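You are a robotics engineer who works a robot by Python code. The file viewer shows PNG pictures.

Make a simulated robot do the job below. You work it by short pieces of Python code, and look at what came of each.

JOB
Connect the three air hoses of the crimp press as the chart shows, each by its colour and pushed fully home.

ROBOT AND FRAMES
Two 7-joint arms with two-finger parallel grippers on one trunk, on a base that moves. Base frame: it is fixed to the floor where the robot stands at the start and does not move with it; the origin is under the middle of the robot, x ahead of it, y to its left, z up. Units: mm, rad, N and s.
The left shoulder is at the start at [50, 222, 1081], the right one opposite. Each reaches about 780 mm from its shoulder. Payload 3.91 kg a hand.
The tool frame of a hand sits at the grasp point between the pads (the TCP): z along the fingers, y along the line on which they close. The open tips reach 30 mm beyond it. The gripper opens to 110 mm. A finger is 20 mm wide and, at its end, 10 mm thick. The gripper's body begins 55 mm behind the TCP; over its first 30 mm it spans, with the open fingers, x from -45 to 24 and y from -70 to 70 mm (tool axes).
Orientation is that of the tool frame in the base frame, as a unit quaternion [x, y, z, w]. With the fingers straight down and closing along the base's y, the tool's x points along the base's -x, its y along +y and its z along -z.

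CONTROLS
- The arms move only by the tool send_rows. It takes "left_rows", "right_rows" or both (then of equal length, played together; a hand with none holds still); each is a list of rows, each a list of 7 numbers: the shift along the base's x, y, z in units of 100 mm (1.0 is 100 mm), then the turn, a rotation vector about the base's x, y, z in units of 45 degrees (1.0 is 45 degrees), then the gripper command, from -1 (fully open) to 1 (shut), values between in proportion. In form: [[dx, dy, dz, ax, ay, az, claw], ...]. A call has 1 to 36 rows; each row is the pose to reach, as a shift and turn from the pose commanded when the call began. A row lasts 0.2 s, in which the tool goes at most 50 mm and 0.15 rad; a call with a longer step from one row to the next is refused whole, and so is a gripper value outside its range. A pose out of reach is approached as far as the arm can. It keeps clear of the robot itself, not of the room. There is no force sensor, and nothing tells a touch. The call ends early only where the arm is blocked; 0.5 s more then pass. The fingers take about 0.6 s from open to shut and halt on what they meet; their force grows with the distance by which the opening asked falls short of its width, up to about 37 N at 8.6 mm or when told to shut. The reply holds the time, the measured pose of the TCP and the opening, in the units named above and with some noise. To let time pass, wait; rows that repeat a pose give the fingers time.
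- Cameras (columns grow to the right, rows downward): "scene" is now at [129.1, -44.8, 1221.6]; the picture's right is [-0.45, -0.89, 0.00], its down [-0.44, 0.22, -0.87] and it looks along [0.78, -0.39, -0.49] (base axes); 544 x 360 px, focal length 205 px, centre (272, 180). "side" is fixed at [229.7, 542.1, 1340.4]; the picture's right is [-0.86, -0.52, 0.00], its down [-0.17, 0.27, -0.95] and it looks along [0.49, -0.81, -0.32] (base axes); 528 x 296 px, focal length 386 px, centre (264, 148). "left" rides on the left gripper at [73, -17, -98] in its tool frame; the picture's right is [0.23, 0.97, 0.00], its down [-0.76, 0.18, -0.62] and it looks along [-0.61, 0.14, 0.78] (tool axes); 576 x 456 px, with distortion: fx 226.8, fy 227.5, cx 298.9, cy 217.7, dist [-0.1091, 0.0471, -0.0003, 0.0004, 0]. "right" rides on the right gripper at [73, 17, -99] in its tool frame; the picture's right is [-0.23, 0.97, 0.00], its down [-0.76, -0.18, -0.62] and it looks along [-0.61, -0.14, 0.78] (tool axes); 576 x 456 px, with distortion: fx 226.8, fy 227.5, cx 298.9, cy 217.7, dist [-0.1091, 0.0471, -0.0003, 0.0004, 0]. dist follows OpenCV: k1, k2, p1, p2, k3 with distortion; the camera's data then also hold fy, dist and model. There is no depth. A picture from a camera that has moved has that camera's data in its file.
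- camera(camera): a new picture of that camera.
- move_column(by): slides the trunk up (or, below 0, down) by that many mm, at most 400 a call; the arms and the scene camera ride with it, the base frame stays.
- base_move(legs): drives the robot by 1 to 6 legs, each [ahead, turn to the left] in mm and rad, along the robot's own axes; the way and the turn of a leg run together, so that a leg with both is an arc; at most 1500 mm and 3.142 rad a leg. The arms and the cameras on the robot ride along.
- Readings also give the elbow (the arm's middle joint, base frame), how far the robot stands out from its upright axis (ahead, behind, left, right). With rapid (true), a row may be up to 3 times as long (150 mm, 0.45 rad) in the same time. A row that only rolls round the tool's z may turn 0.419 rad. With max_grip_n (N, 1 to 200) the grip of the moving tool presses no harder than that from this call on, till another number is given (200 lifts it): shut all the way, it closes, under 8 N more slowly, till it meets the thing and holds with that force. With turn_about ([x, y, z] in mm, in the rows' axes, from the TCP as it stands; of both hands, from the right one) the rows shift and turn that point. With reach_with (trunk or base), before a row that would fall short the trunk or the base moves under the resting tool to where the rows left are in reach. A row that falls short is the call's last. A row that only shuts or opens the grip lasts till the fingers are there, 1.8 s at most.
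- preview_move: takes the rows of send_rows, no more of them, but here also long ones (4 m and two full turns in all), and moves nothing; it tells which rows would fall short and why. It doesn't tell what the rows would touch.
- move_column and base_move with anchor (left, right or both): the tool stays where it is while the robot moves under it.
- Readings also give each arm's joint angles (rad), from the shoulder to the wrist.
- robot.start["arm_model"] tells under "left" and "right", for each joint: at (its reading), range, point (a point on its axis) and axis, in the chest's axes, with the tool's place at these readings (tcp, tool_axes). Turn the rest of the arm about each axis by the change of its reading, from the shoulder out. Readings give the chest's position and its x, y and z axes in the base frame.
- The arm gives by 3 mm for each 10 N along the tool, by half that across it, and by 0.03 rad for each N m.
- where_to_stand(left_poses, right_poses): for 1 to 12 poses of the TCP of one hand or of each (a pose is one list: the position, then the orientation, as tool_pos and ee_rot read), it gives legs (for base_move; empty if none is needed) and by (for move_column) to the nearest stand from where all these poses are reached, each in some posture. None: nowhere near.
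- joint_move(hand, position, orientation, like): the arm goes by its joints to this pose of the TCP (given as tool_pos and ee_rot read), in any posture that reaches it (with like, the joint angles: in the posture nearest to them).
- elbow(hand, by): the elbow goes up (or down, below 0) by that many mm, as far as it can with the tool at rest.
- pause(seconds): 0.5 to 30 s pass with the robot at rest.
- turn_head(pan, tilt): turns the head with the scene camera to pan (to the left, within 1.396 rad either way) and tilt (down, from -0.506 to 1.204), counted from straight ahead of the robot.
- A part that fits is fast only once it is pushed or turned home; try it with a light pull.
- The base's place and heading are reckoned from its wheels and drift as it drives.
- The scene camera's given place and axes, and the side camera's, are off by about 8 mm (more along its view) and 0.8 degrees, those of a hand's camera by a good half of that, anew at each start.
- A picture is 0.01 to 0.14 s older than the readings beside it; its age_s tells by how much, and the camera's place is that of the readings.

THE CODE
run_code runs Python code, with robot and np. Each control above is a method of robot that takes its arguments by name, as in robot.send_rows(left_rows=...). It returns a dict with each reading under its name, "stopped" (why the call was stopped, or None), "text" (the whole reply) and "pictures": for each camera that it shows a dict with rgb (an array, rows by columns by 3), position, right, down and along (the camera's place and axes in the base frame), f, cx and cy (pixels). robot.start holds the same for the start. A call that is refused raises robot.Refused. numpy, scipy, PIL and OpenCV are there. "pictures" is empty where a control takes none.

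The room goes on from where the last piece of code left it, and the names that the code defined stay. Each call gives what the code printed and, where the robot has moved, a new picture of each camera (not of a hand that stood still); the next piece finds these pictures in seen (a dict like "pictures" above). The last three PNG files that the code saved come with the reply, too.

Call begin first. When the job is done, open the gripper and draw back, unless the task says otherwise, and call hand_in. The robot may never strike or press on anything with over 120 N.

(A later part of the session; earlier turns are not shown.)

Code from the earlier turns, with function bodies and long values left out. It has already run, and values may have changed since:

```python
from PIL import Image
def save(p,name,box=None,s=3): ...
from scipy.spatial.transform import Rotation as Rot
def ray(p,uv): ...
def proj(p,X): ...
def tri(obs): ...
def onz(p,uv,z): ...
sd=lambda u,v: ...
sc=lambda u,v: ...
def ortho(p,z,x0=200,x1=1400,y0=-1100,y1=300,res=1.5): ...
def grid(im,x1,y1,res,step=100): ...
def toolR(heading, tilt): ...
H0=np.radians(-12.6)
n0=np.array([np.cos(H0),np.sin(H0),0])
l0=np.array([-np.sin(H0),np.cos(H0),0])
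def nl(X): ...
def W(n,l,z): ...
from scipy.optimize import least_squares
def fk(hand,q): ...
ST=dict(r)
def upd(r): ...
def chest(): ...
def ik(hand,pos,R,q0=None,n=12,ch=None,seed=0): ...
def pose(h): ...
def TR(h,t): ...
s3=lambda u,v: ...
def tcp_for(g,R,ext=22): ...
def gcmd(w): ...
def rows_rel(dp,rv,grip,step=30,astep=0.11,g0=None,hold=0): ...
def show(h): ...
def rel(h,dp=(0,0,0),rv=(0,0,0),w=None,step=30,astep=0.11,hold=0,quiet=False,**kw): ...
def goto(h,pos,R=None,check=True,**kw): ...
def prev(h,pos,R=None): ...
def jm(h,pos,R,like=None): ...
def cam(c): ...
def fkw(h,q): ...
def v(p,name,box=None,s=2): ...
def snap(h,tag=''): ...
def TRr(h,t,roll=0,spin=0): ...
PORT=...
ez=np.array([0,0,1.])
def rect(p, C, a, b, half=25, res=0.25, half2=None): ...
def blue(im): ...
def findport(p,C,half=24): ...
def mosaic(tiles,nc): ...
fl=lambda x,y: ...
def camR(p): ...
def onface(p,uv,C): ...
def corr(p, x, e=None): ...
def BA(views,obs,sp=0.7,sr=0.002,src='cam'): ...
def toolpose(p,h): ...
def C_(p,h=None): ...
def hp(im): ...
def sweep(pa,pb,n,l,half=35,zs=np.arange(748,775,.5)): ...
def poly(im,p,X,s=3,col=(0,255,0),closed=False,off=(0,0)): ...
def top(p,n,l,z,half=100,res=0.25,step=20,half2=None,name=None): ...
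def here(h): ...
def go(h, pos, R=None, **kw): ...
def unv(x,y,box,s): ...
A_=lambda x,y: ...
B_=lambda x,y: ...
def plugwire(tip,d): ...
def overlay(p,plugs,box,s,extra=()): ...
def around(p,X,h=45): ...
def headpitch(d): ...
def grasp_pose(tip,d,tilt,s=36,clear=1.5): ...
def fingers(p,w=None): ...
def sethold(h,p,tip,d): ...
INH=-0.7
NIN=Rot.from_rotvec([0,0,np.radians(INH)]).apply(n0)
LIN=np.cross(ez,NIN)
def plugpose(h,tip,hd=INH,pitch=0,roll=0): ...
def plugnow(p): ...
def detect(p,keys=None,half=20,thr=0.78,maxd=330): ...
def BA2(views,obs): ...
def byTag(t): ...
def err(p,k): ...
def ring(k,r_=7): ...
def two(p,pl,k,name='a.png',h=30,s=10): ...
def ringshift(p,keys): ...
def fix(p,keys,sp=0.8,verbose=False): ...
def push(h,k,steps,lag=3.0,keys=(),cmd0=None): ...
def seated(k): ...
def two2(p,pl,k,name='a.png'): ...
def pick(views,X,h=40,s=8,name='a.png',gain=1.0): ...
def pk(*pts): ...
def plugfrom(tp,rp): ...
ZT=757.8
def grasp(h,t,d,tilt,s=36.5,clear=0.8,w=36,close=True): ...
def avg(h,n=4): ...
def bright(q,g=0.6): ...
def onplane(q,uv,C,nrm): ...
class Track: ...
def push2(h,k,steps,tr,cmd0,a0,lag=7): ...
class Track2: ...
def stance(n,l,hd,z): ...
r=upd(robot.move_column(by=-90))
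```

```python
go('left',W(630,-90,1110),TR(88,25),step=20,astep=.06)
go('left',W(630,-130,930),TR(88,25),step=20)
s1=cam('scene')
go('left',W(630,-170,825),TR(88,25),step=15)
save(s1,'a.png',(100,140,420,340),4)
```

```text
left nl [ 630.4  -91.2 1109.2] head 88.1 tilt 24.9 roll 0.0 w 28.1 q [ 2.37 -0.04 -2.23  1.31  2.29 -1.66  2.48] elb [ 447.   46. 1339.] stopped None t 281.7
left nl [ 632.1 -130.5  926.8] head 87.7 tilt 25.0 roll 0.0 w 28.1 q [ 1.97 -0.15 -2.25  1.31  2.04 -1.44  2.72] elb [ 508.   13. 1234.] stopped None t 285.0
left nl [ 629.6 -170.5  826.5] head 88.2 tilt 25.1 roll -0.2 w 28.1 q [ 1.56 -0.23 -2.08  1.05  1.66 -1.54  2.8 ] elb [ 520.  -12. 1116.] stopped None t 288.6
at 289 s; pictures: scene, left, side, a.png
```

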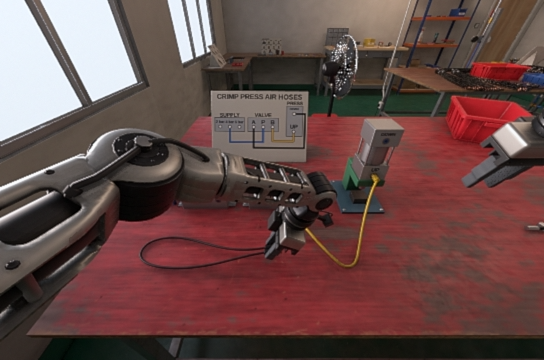

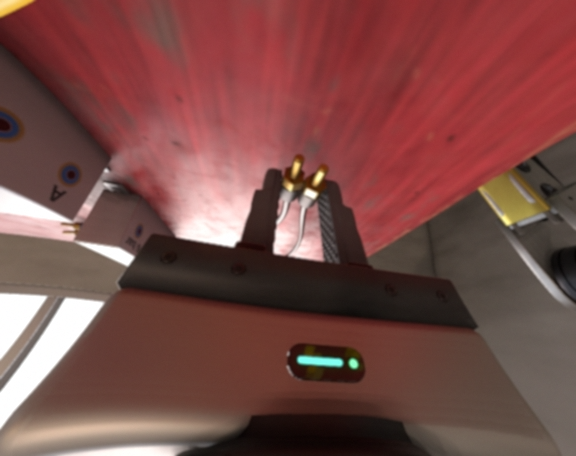

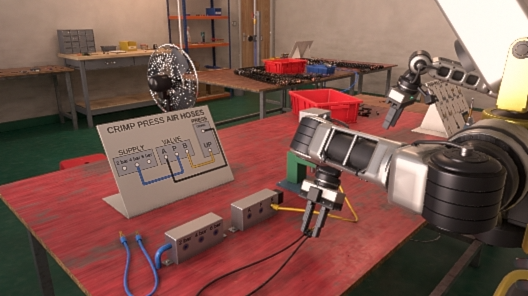

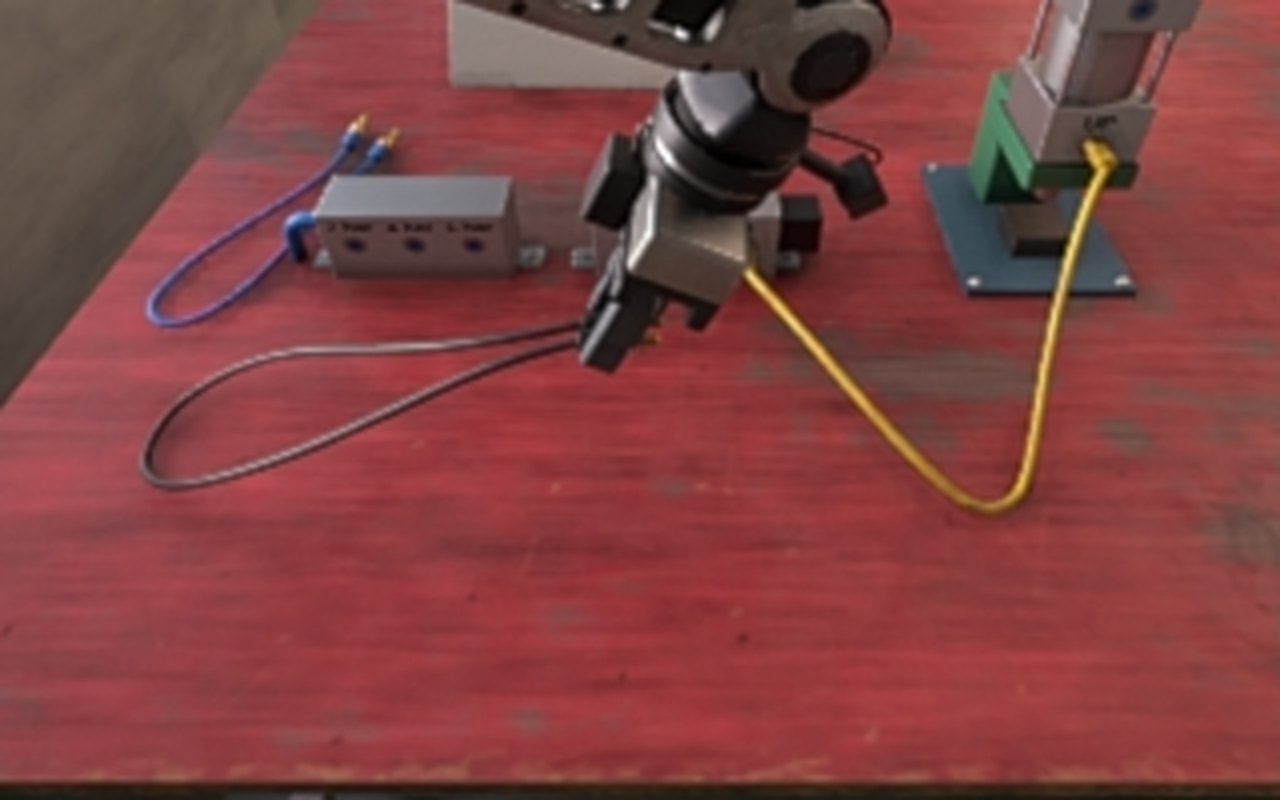

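```python
go('left',W(630,-175,792),TR(88,25),step=8)
rel('left',w=85,hold=2)
rel('left',[0,0,70],step=20)
p=C_(snap('left','laid'));top(p,630,-160,ZT+7,80,.2,20,name='a.png')
```

```text
left nl [ 630.3 -175.6  791.8] head 88.1 tilt 25.3 roll 0.2 w 28.1 q [ 1.46 -0.26 -2.08  0.94  1.6  -1.53  2.76] elb [ 510.  -25. 1085.] stopped None t 294.4
left nl [ 630.  -176.7  791.1] head 88.0 tilt 25.1 roll 0.0 w 84.3 q [ 1.46 -0.26 -2.08  0.94  1.6  -1.53  2.76] elb [ 510.  -25. 1085.] stopped None t 295.9
left nl [ 629.5 -174.5  860.9] head 88.1 tilt 25.1 roll 0.2 w 84.4 q [ 1.6  -0.2  -1.97  1.09  1.64 -1.64  2.79] elb [ 519.   -5. 1124.] stopped None t 297.1
at 298 s; pictures: scene, left, side, a.png
```

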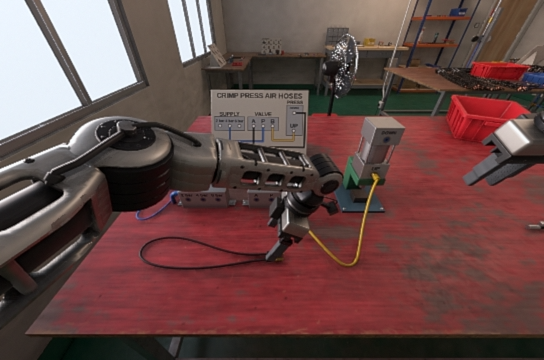

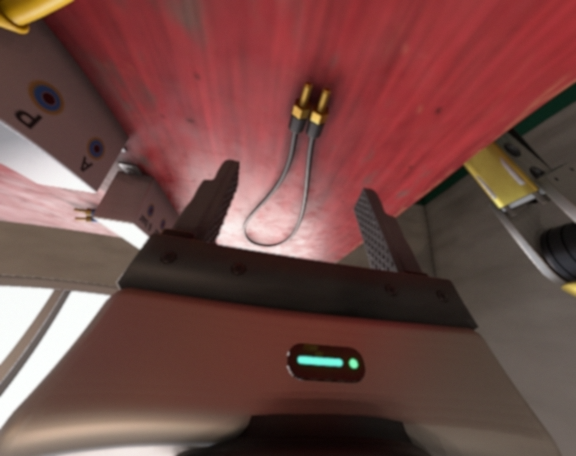

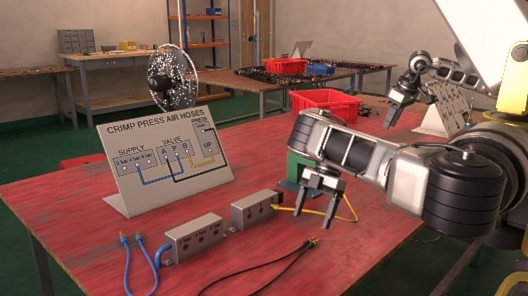

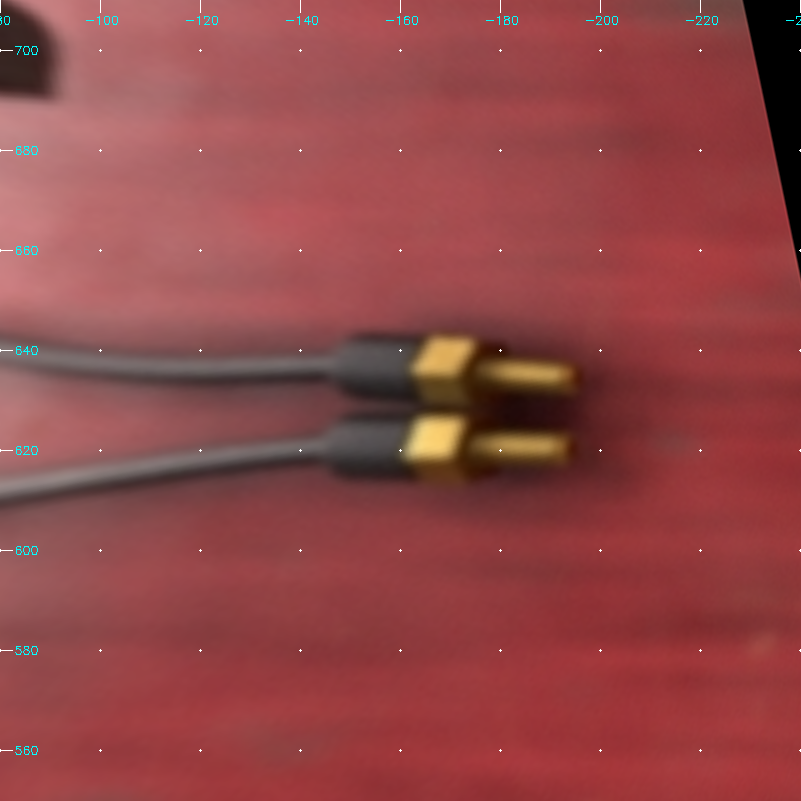

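```python
go('left',W(650,-140,900),TR(20,25),step=30)
RV=[]
for pp,RR in [(W(700,-150,880),TR(0,22)),(W(720,-110,865),TR(-15,20)),(W(710,20,870),TR(-5,22)),(W(700,30,880),TR(-35,25))]:
    go('left',pp,RR,w=110);RV.append(C_(snap('left','reg')))
go('right',W(700,-480,1040),TR(0,30),w=110);RV.append(C_(snap('right','reg')))
go('right',W(710,-420,1050),TR(-25,35));RV.append(C_(snap('right','reg')))
FREE=['2','4','6','A','P','DOWN']
def register(views,half=30):
    global NIN,LIN,INH
    obs=[];tiles=[]
    for q in views:
        o,tl=detect(q,FREE,half=half,thr=.8);obs+=[(q,k,uv) for k,uv,s,X in o];tiles+=tl
    c=PORT['P'].copy()
    def tf(z,X): return c+Rot.from_rotvec([0,0,z[3]]).apply(X-c)+z[:3]
    o=least_squares(lambda z:np.concatenate([proj(q,tf(z,PORT[k]))-uv for q,k,uv in obs]+[[z[2]*2]]),np.zeros(4),x_scale=[1,1,1,.002],loss='soft_l1')
    z=o.x;print(len(obs),'shift',nl(z[:3]),'rot',np.degrees(z[3]),'rms',np.sqrt(np.mean(o.fun**2)),[k for q,k,uv in obs])
    for k in PORT: PORT[k]=tf(z,PORT[k])
    INH+=np.degrees(z[3]);NIN=Rot.from_rotvec([0,0,np.radians(INH)]).apply(n0);LIN=np.cross(ez,NIN)
    Image.fromarray(mosaic(tiles,7)).save('a.png')
register(RV);register(RV,16)
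for k in PORT: print(k,nl(PORT[k]))
```

```text
left nl [ 652.2 -139.1  900.2] head 19.8 tilt 25.0 roll -0.3 w 84.4 q [ 1.8   0.13 -2.01  1.67  1.34 -1.27  1.94] elb [ 520.   91. 1186.] stopped None t 300.3
left nl [ 701.3 -150.   877.9] head -0.2 tilt 21.7 roll 0.3 w 109.7 q [ 1.73  0.14 -2.01  1.46  1.38 -1.09  1.41] elb [ 524.   94. 1164.] stopped None t 301.5
left nl [ 720.9 -109.   863.2] head -15.1 tilt 20.1 roll -0.4 w 109.7 q [ 1.69  0.28 -2.02  1.46  1.43 -0.96  1.  ] elb [ 523.  137. 1151.] stopped None t 303.1
left nl [709.7  18.7 869.8] head -5.1 tilt 22.1 roll -0.1 w 109.7 q [ 1.78  0.63 -2.12  1.7   1.32 -0.92  1.1 ] elb [ 478.  233. 1167.] stopped None t 305.0
left nl [697.9  30.1 878.5] head -34.6 tilt 25.0 roll 0.5 w 109.7 q [ 1.76  0.78 -2.09  1.74  1.46 -0.76  0.4 ] elb [ 453.  270. 1164.] stopped None t 306.9
right nl [ 701.2 -478.6 1039.9] head 0.0 tilt 29.7 roll 0.1 w 109.8 q [ 1.69  1.15 -1.46  1.8  -1.79  1.35 -2.48] elb [ 372. -636. 1148.] stopped None t 308.6
right nl [ 711.9 -419.1 1051.1] head -25.1 tilt 35.3 roll 0.1 w 109.8 q [ 1.73  0.9  -1.53  1.84 -2.03  1.58 -1.79] elb [ 429. -595. 1162.] stopped None t 310.4
16 shift [ 1.106  0.709 -0.236] rot 0.01227066304840856 rms 0.4106037920495166 ['A', 'P', '2', '4', '6', 'A', 'P', '2', '4', '6', 'P', '2', '4', '6', 'DOWN', 'DOWN']
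16 shift [ 0.113  0.011 -0.108] rot -0.00026395193083511765 rms 0.39535076227076793 ['A', 'P', '2', '4', '6', 'A', 'P', '2', '4', '6', 'P', '2', '4', '6', 'DOWN', 'DOWN']
2 [816.739 101.754 798.786]
4 [816.625  53.696 798.517]
6 [815.952   5.855 798.861]
A [ 815.13  -117.919  798.318]
P [ 814.177 -166.382  798.62 ]
B [ 813.886 -214.311  798.425]
UP [ 811.271 -466.965  900.463]
DOWN [ 811.285 -466.78  1010.406]
at 311 s; pictures: scene, right, left, side, a.png
```

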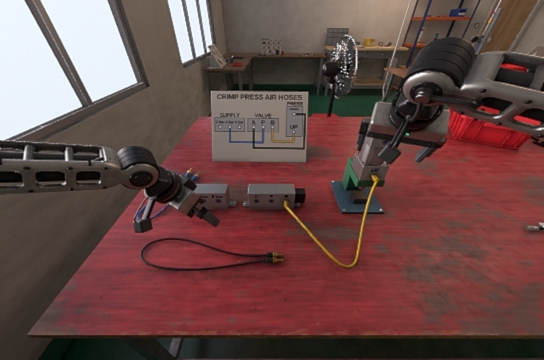

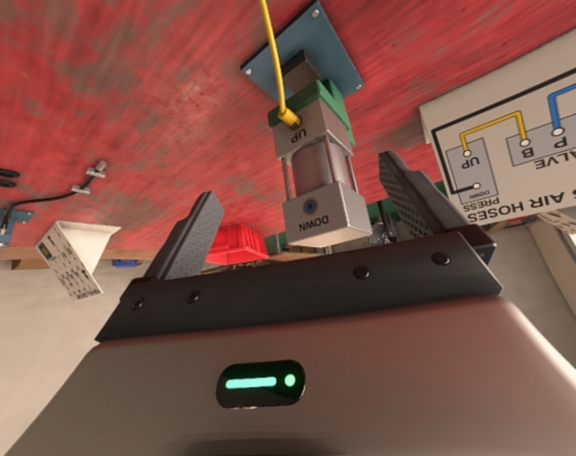

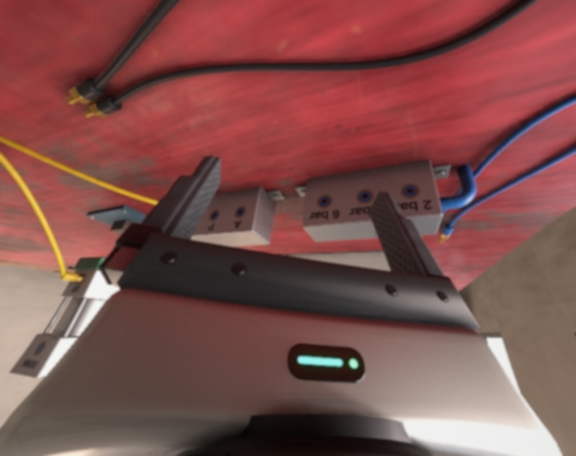

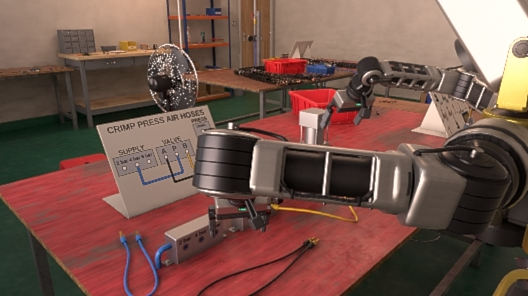

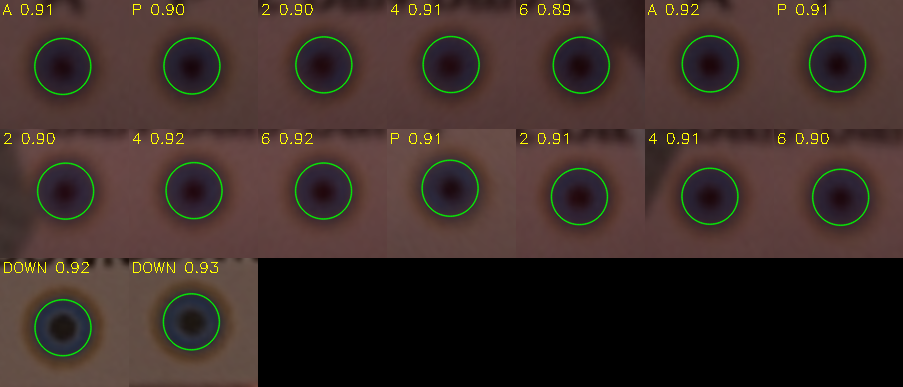

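```python
go('right',W(620,-520,1040),TR(-30,25),step=30)
go('left',W(628,-30,850),TR(-90,0),w=40)
p=C_(snap('left','gap'));top(p,630,-60,ZT+2.5,160,.35,20,half2=90,name='a.png')
```

```text
right nl [ 619.6 -518.5 1039.6] head -30.1 tilt 25.0 roll -0.2 w 109.8 q [ 1.74  1.3  -1.47  2.03 -1.83  1.64 -1.93] elb [ 331. -653. 1149.] stopped None t 312.3
left nl [627.6 -29.5 850. ] head -90.3 tilt -0.1 roll -0.3 w 39.7 q [ 1.73  0.49 -2.09  1.68  1.68 -1.12 -0.45] elb [ 499.  196. 1164.] stopped None t 314.6
at 315 s; pictures: scene, right, left, side, a.png
```

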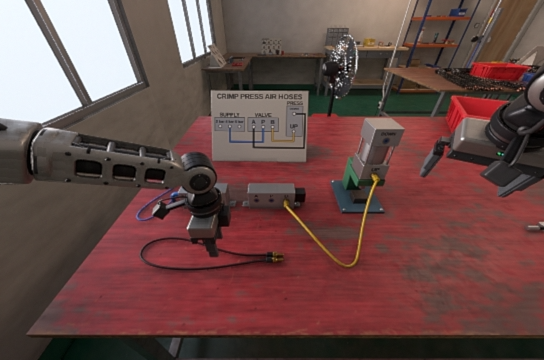

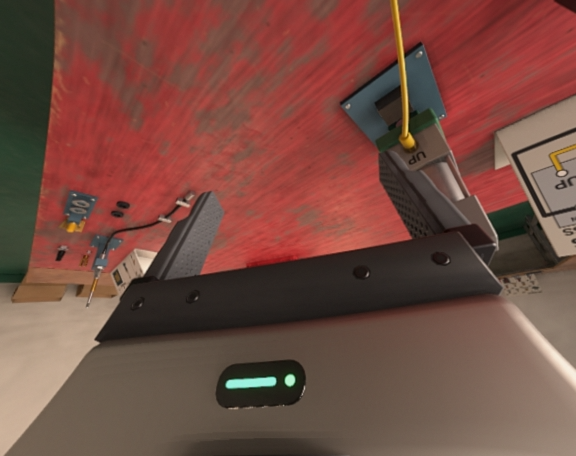

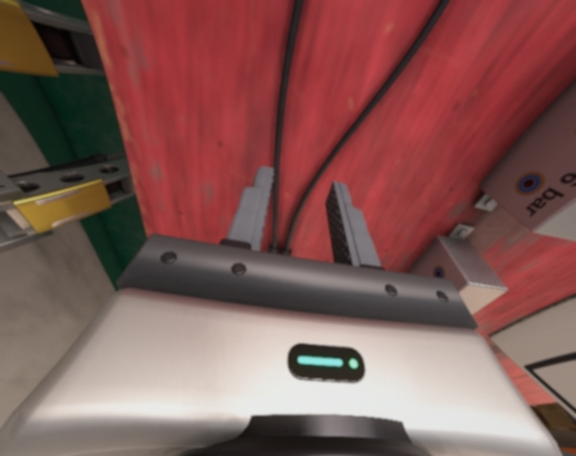

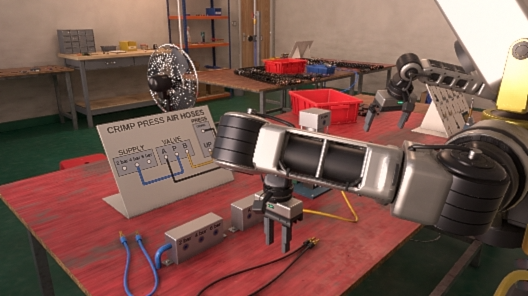

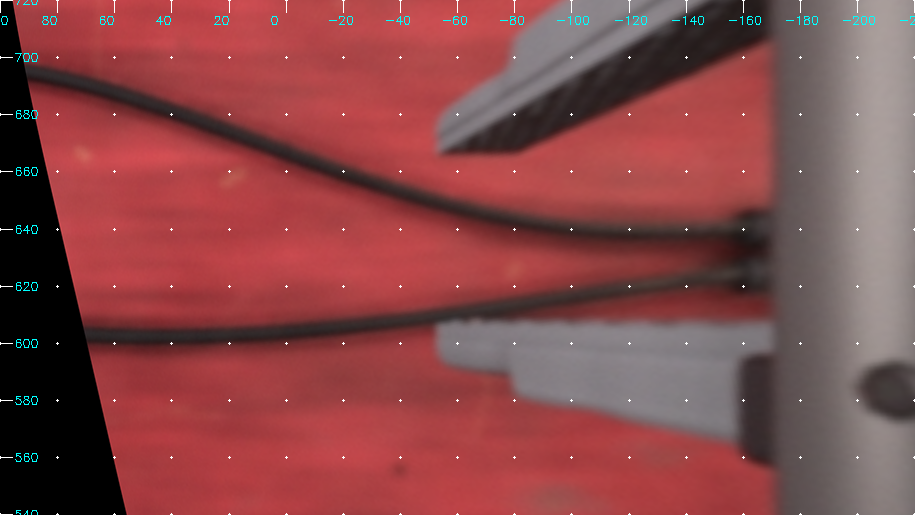

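```python
go('left',W(630,-38,810),TR(-90,0),w=2,step=15,hold=2)
go('left',W(630,-38,ZT+30.7),TR(-90,0),step=6)
for w in (20,38,56): rel('left',w=w,quiet=True)
rel('left',-85*l0,step=10)
p1=C_(snap('left','spread'))
rel('left',w=45,quiet=True)
rel('left',[0,0,55],step=15)
go('left',W(640,-135,840),TR(-90,20),w=70)
pb=C_(snap('left','k_back'));top(pb,630,-150,ZT+7,80,.2,20,name='a.png')
```

```text
left nl [631.  -35.8 807.6] head -90.2 tilt 0.1 roll -0.2 w 0.0 q [ 1.66  0.44 -2.13  1.61  1.64 -1.05 -0.44] elb [ 507.  185. 1142.] stopped None t 316.2
left nl [627.5 -35.9 788.7] head -90.1 tilt -0.5 roll 0.3 w 0.0 q [ 1.62  0.42 -2.14  1.6   1.6  -1.02 -0.42] elb [ 507.  178. 1130.] stopped None t 317.4
left nl [ 628.3 -120.1  789.9] head -90.2 tilt -0.3 roll -0.0 w 55.5 q [ 1.54  0.18 -2.07  1.42  1.61 -1.08 -0.34] elb [ 526.  109. 1120.] stopped None t 321.5
left nl [ 627.9 -122.8  845.1] head -90.2 tilt -0.3 roll 0.1 w 44.5 q [ 1.63  0.23 -2.    1.51  1.66 -1.17 -0.33] elb [ 526.  120. 1146.] stopped None t 323.8
left nl [ 640.8 -135.1  839.4] head -89.7 tilt 20.2 roll 0.1 w 69.4 q [ 1.53  0.4  -1.9   1.54  1.72 -0.91 -0.5 ] elb [ 513.  171. 1114.] stopped None t 325.0
at 325 s; pictures: scene, left, side, a.png
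```

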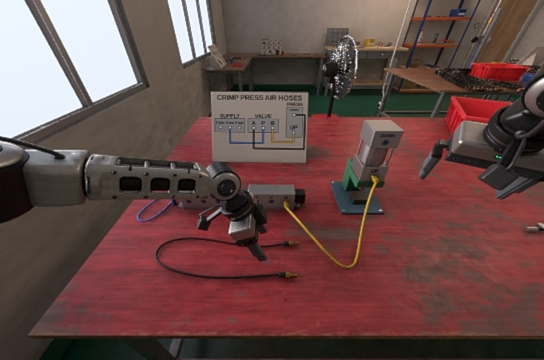

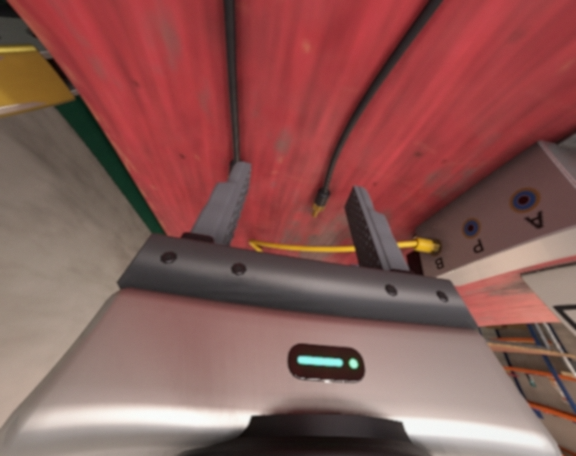

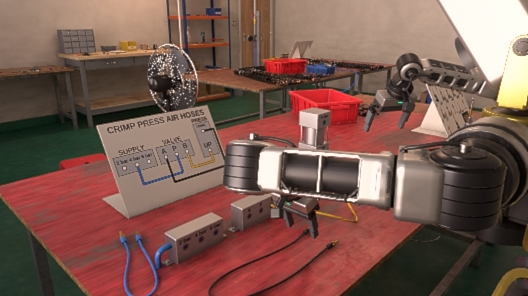

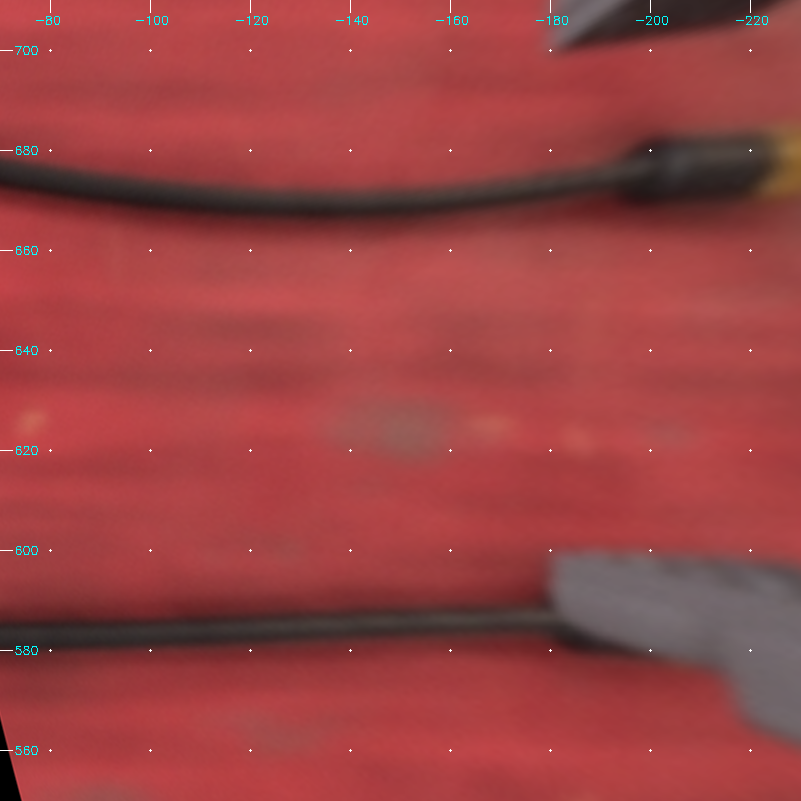

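```python
go('left',W(705,-215,850),TR(-15,0));pa=C_(snap('left','k_side'))
go('left',W(675,-205,835),TR(-85,15));pb=C_(snap('left','k_back'))
pick([bright(pa,.8),bright(pb,.8)],W(678,-220,765))
```

```text
left nl [ 703.  -214.   851.1] head -14.8 tilt 0.1 roll -0.3 w 69.4 q [ 1.51 -0.2  -1.93  0.73  1.8  -1.29  0.65] elb [ 519.   -6. 1115.] stopped None t 328.5
left nl [ 676.2 -204.7  835.5] head -85.0 tilt 14.7 roll 0.2 w 69.4 q [ 1.48  0.08 -1.88  1.17  1.73 -1.01 -0.44] elb [ 528.   82. 1107.] stopped None t 331.7
at 332 s; pictures: scene, left, side, a.png
```

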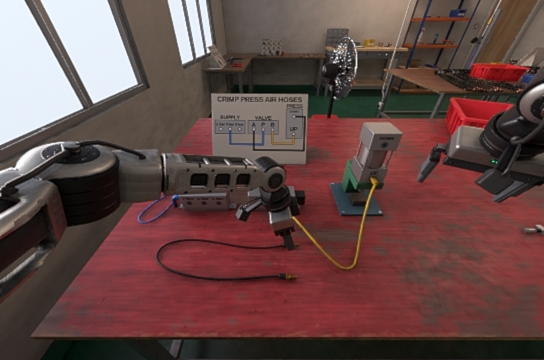

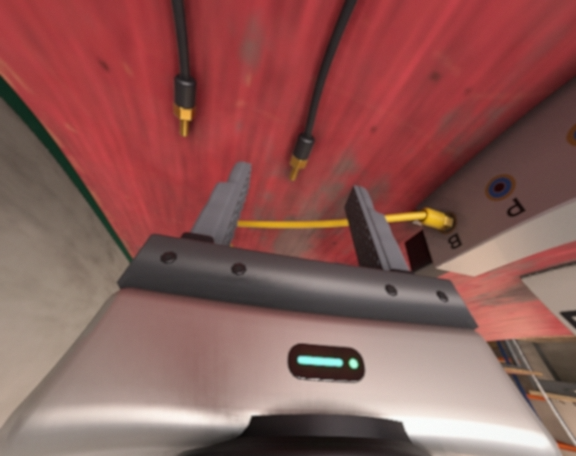

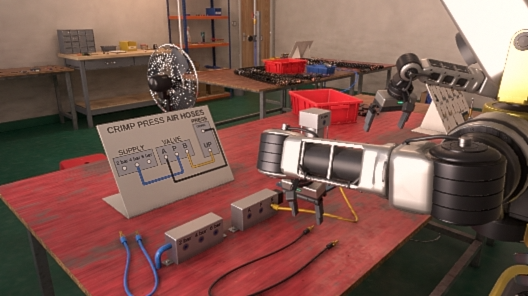

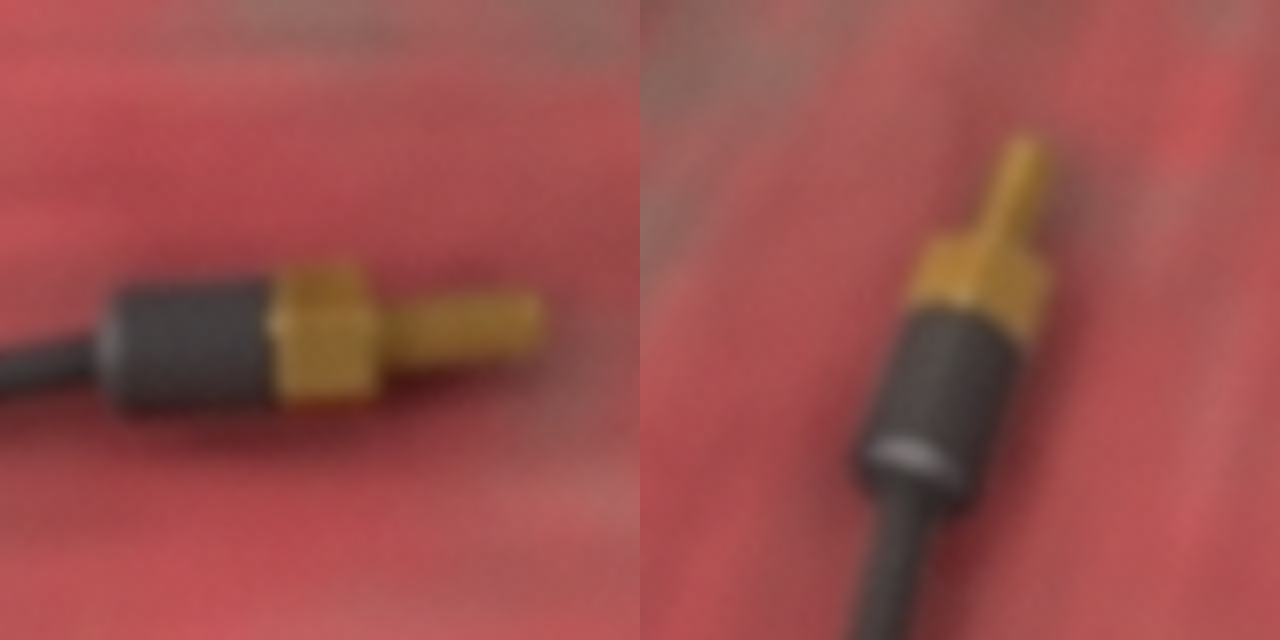

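```python
t3,d3=plugfrom([(542,322),(1026,150)],[(100,355),(912,483)])
```

```text
[ 677.08  -243.114  766.579] [0.741 0.741]
[ 674.811 -197.583  767.089] [0.583 0.583]
len 45.590899243159924 (np.float64(-87.1468736446653), np.float64(-0.6407261234159433))
at 332 s; pictures: a.png
```

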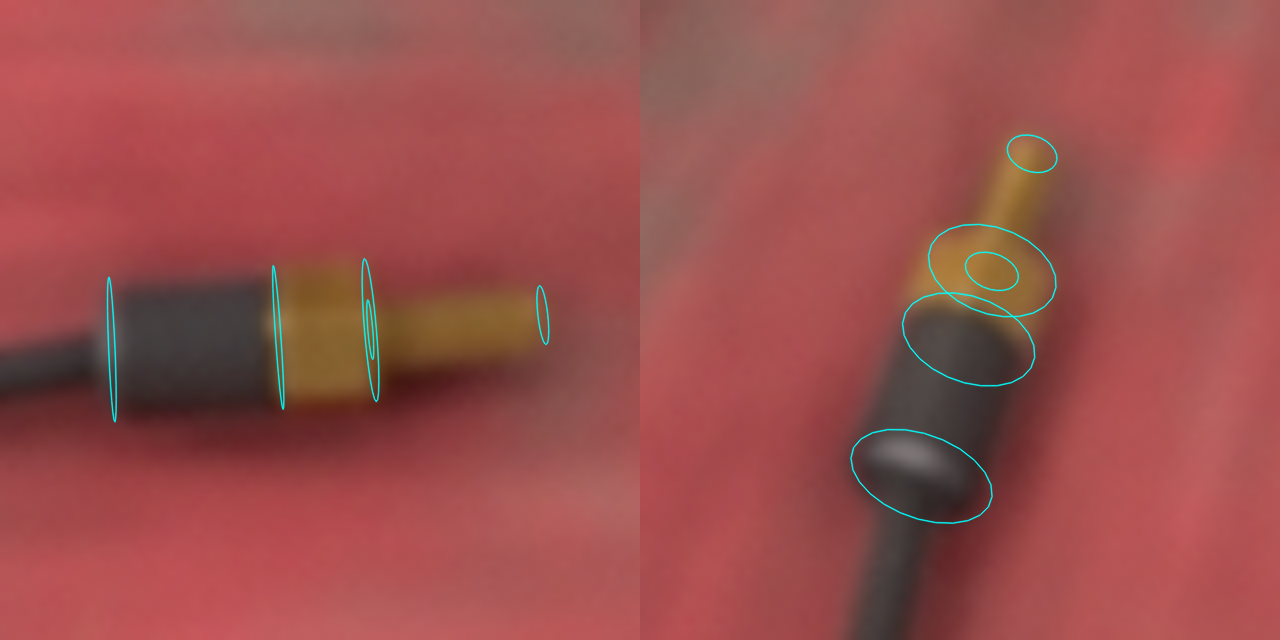

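```python
t3=t3-1.0*ez;d3[2]=0;d3/=np.linalg.norm(d3)
p=grasp('left',t3,d3,14,s=35.5,clear=1.3)
```

```text
heading -87.1 pitch 0.0 ext 25.8
left nl [ 673.3 -201.1  812.2] head -87.7 tilt 14.3 roll -0.1 w 35.7 q [ 1.44  0.07 -1.88  1.12  1.72 -1.   -0.52] elb [ 525.   73. 1096.] stopped None t 333.3
left nl [ 675.5 -200.7  791.2] head -87.0 tilt 13.8 roll -0.1 w 35.4 q [ 1.39  0.04 -1.89  1.07  1.69 -0.99 -0.52] elb [ 522.   68. 1080.] stopped None t 334.5
pos err [-0.368 -1.013  2.102] [ 0.229 -0.058  0.142]
left nl [ 675.5 -200.6  791.2] head -87.0 tilt 13.6 roll -0.1 w 13.6 q [ 1.39  0.04 -1.89  1.07  1.69 -0.99 -0.52] elb [ 522.   68. 1080.] stopped None t 336.7
in tool [-33.243   0.275  36.079] [-0.971 -0.003  0.238]
rel tilt 13.753632244204946
at 338 s; pictures: scene, left, side, a.png
```

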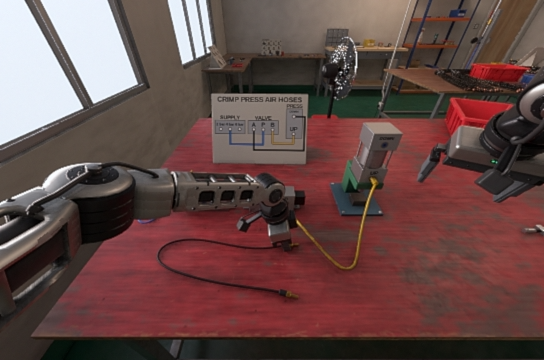

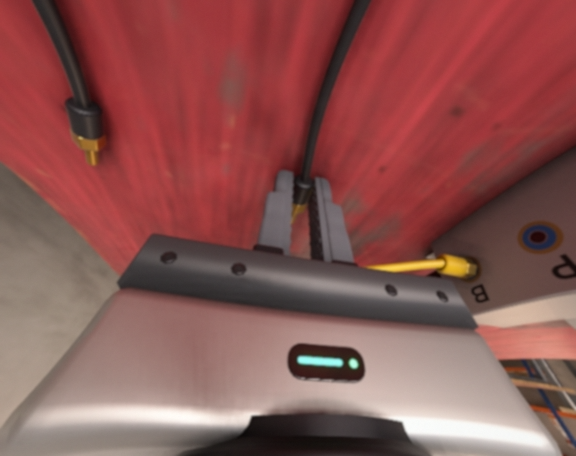

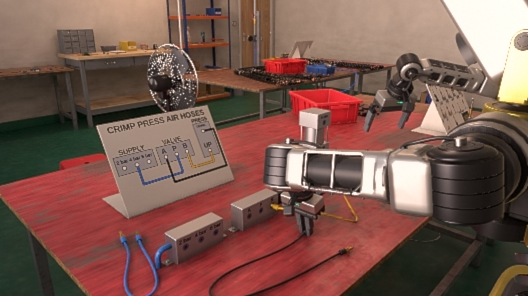

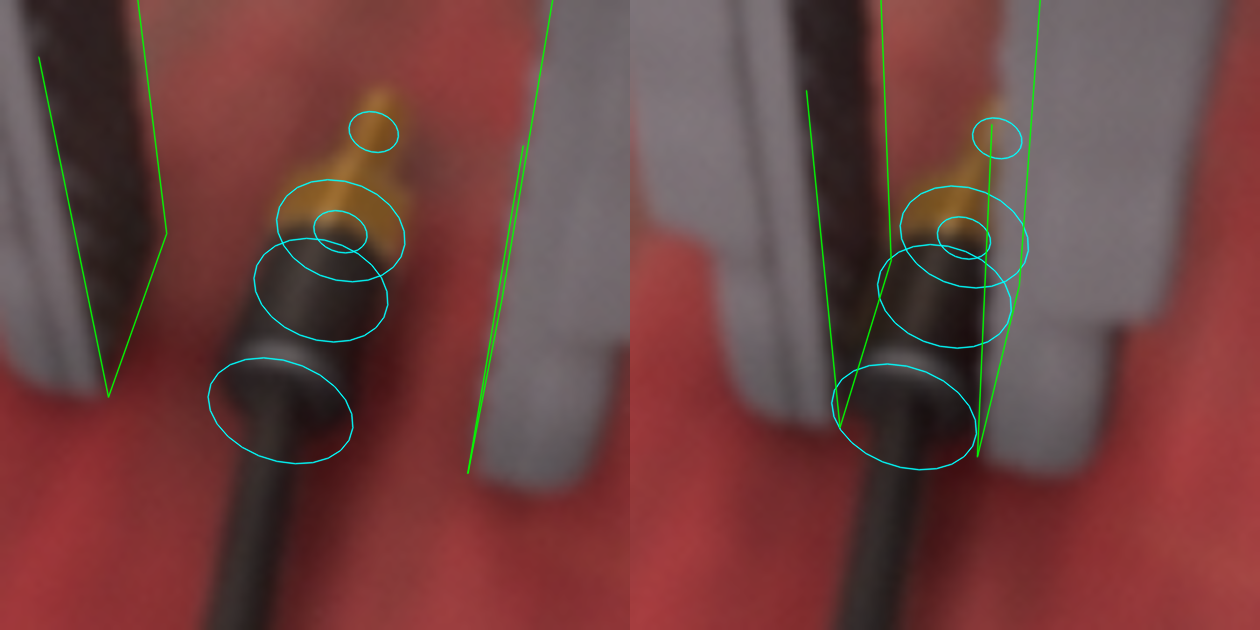

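```python
rel('left',[0,0,30],step=15,quiet=True)
go('left',*plugpose('left',W(740,-70,830),-75),step=25)
s=cam('scene');save(s,'b.png',(100,140,420,340),3)
go('right',W(590,-260,900),TR(-60,15),w=60,step=40)
pr=C_(snap('right','k2'));top(pr,600,-150,ZT+7,180,.45,40,name='a.png')
```

```text
left nl [730.4 -29.8 857.6] head -75.2 tilt 13.9 roll -0.0 w 13.6 q [ 1.55  0.46 -1.89  1.24  1.82 -1.06 -0.61] elb [ 507.  189. 1131.] stopped None t 340.9
right nl [ 589.1 -258.9  900. ] head -60.0 tilt 14.8 roll 0.2 w 59.8 q [ 1.46  0.5  -1.6   1.92 -1.86  1.72 -0.68] elb [ 503. -498. 1099.] stopped None t 343.0
at 344 s; pictures: scene, right, left, side, b.png, a.png
```

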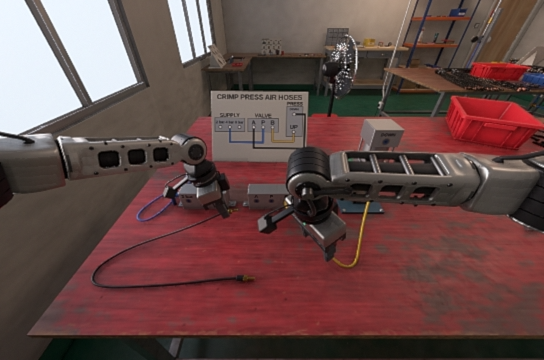

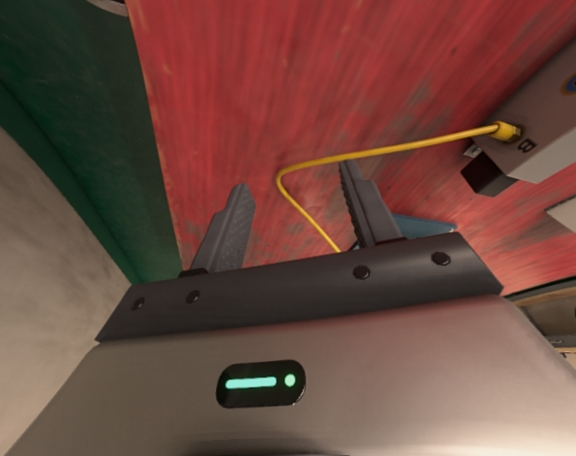

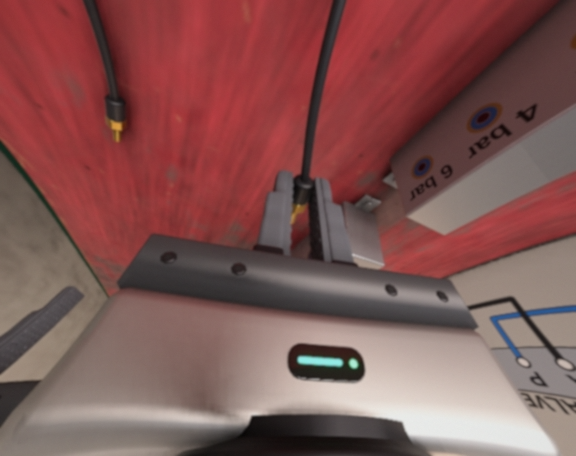

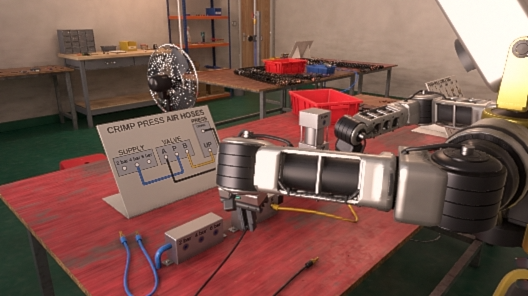

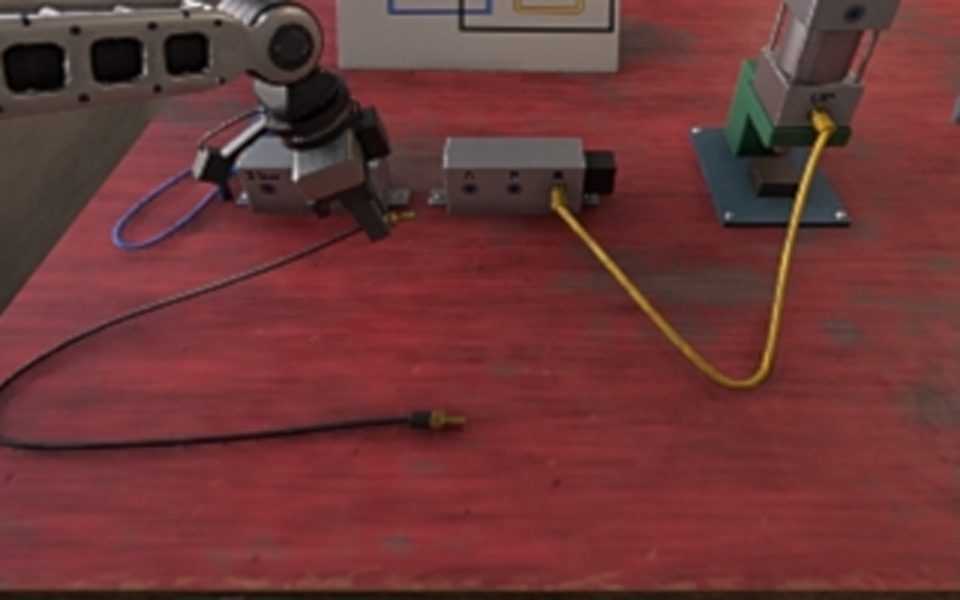

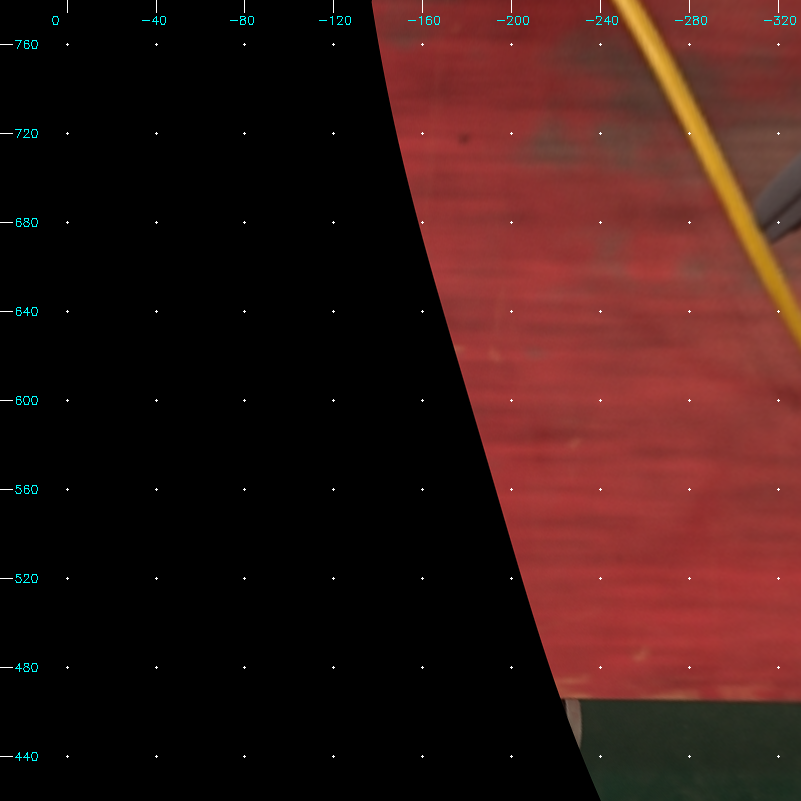

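```python
go('left',W(775,-70,990),TR(-70,14),step=20)
upd(robot.pause(seconds=2))
s=cam('scene');save(s,'b.png',(80,140,400,340),3)
```

```text
left nl [774.  -69.5 991.6] head -70.0 tilt 14.0 roll -0.3 w 13.6 q [ 1.73  0.28 -1.75  0.96  1.91 -1.34 -0.58] elb [ 519.  137. 1176.] stopped None t 345.5
at 348 s; pictures: scene, left, side, b.png
```

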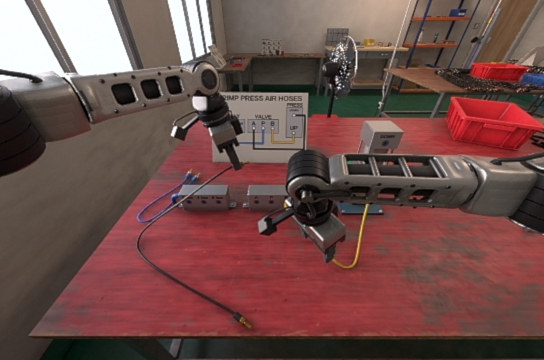

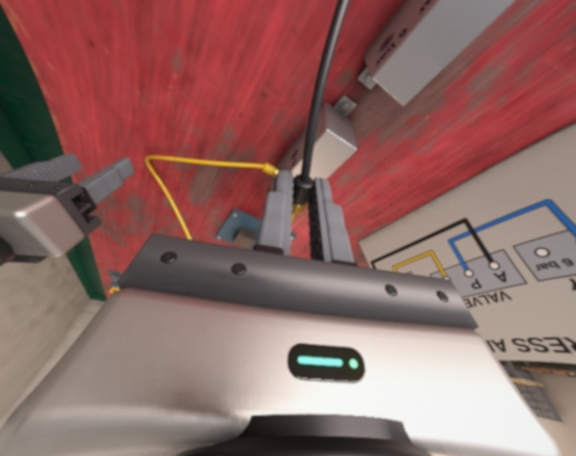

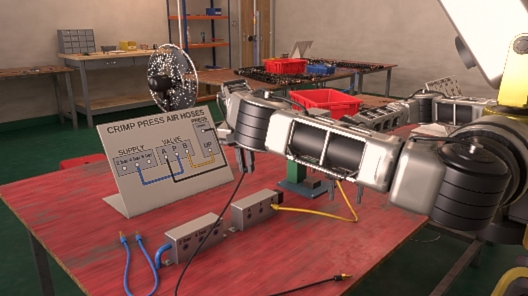

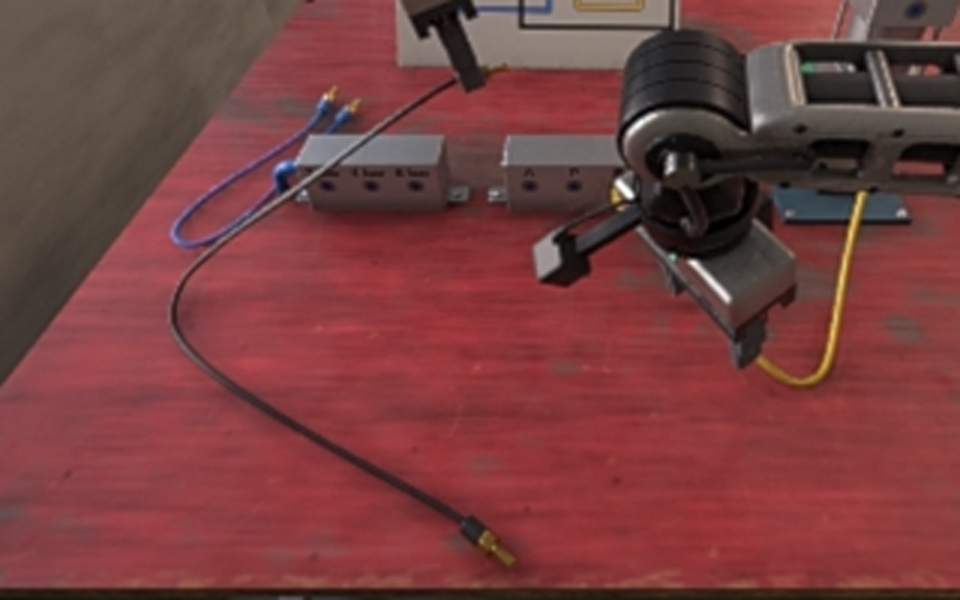

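```python
prev('right',W(510,-85,800),TR(-130,12))
go('right',W(530,-120,850),TR(-55,3),step=35)
pa=C_(snap('right','k2a'));top(pa,510,-90,ZT+7,80,.2,20,name='a.png')
```

```text
every row is in reach
right nl [ 530.1 -119.   851.2] head -55.3 tilt 3.0 roll -0.2 w 59.8 q [ 1.3   0.15 -1.61  1.75 -1.87  1.59 -0.56] elb [ 518. -398. 1056.] stopped None t 349.3
at 350 s; pictures: scene, right, side, a.png
```

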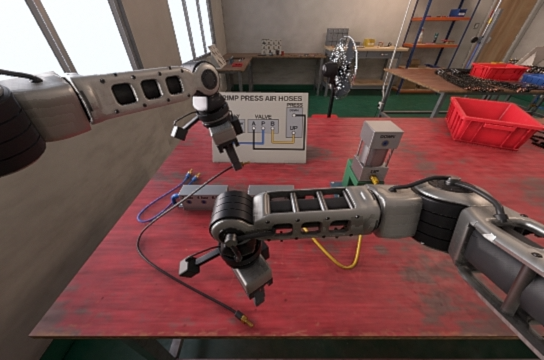

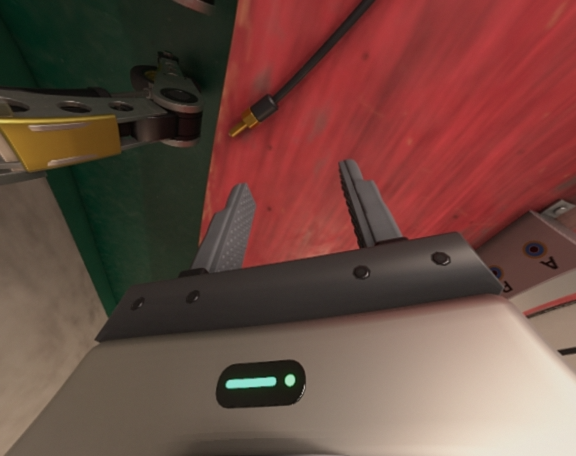

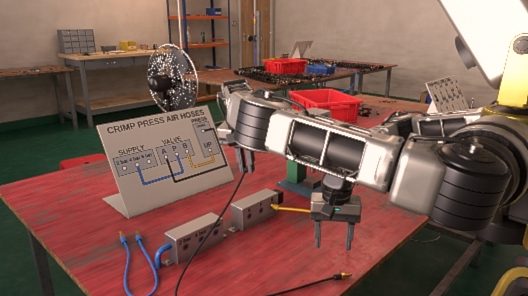

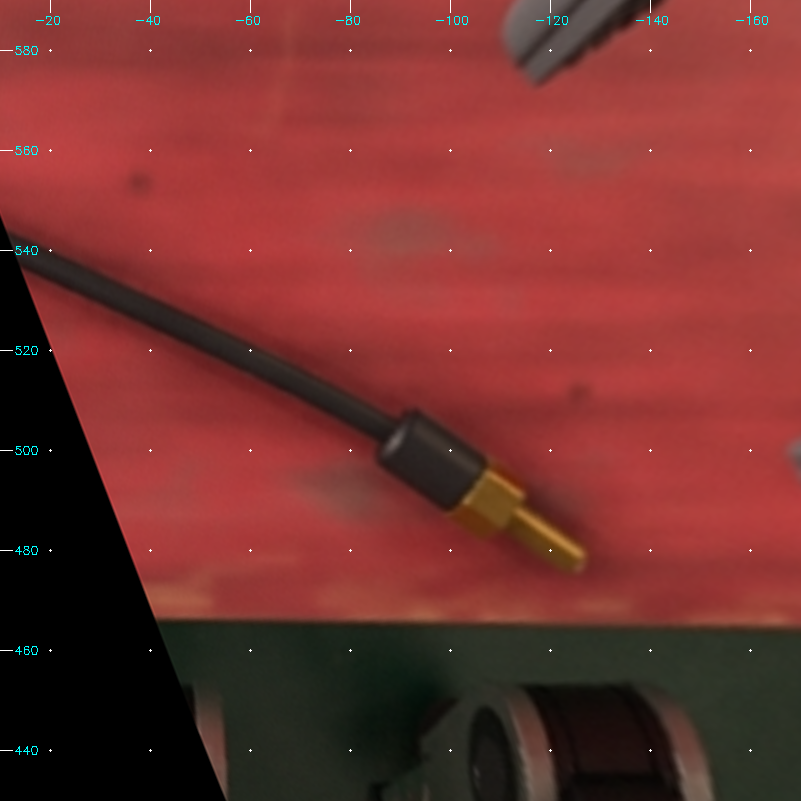

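```python
t4=W(477.5,-126,765);d4=t4-W(504,-88,765);d4/=np.linalg.norm(d4)
G,RG=grasp_pose(t4,d4,12,35.5,1.3)
go('right',G+30*ez,RG,w=44,step=35,astep=.14)
pb=C_(snap('right','k2b'));pick([bright(pa,.8),bright(pb,.8)],t4-22*d4);top(pb,495,-100,ZT+7,50,.15,10,name='b.png')
```

```text
heading -124.9 pitch 0.0 ext 26.1
right nl [502.4 -92.4 820.4] head -124.9 tilt 12.3 roll 0.3 w 43.6 q [ 1.15 -0.02 -1.57  1.54 -1.87  1.74  0.62] elb [ 504. -347. 1016.] stopped None t 352.0
at 352 s; pictures: scene, right, side, a.png, b.png
```

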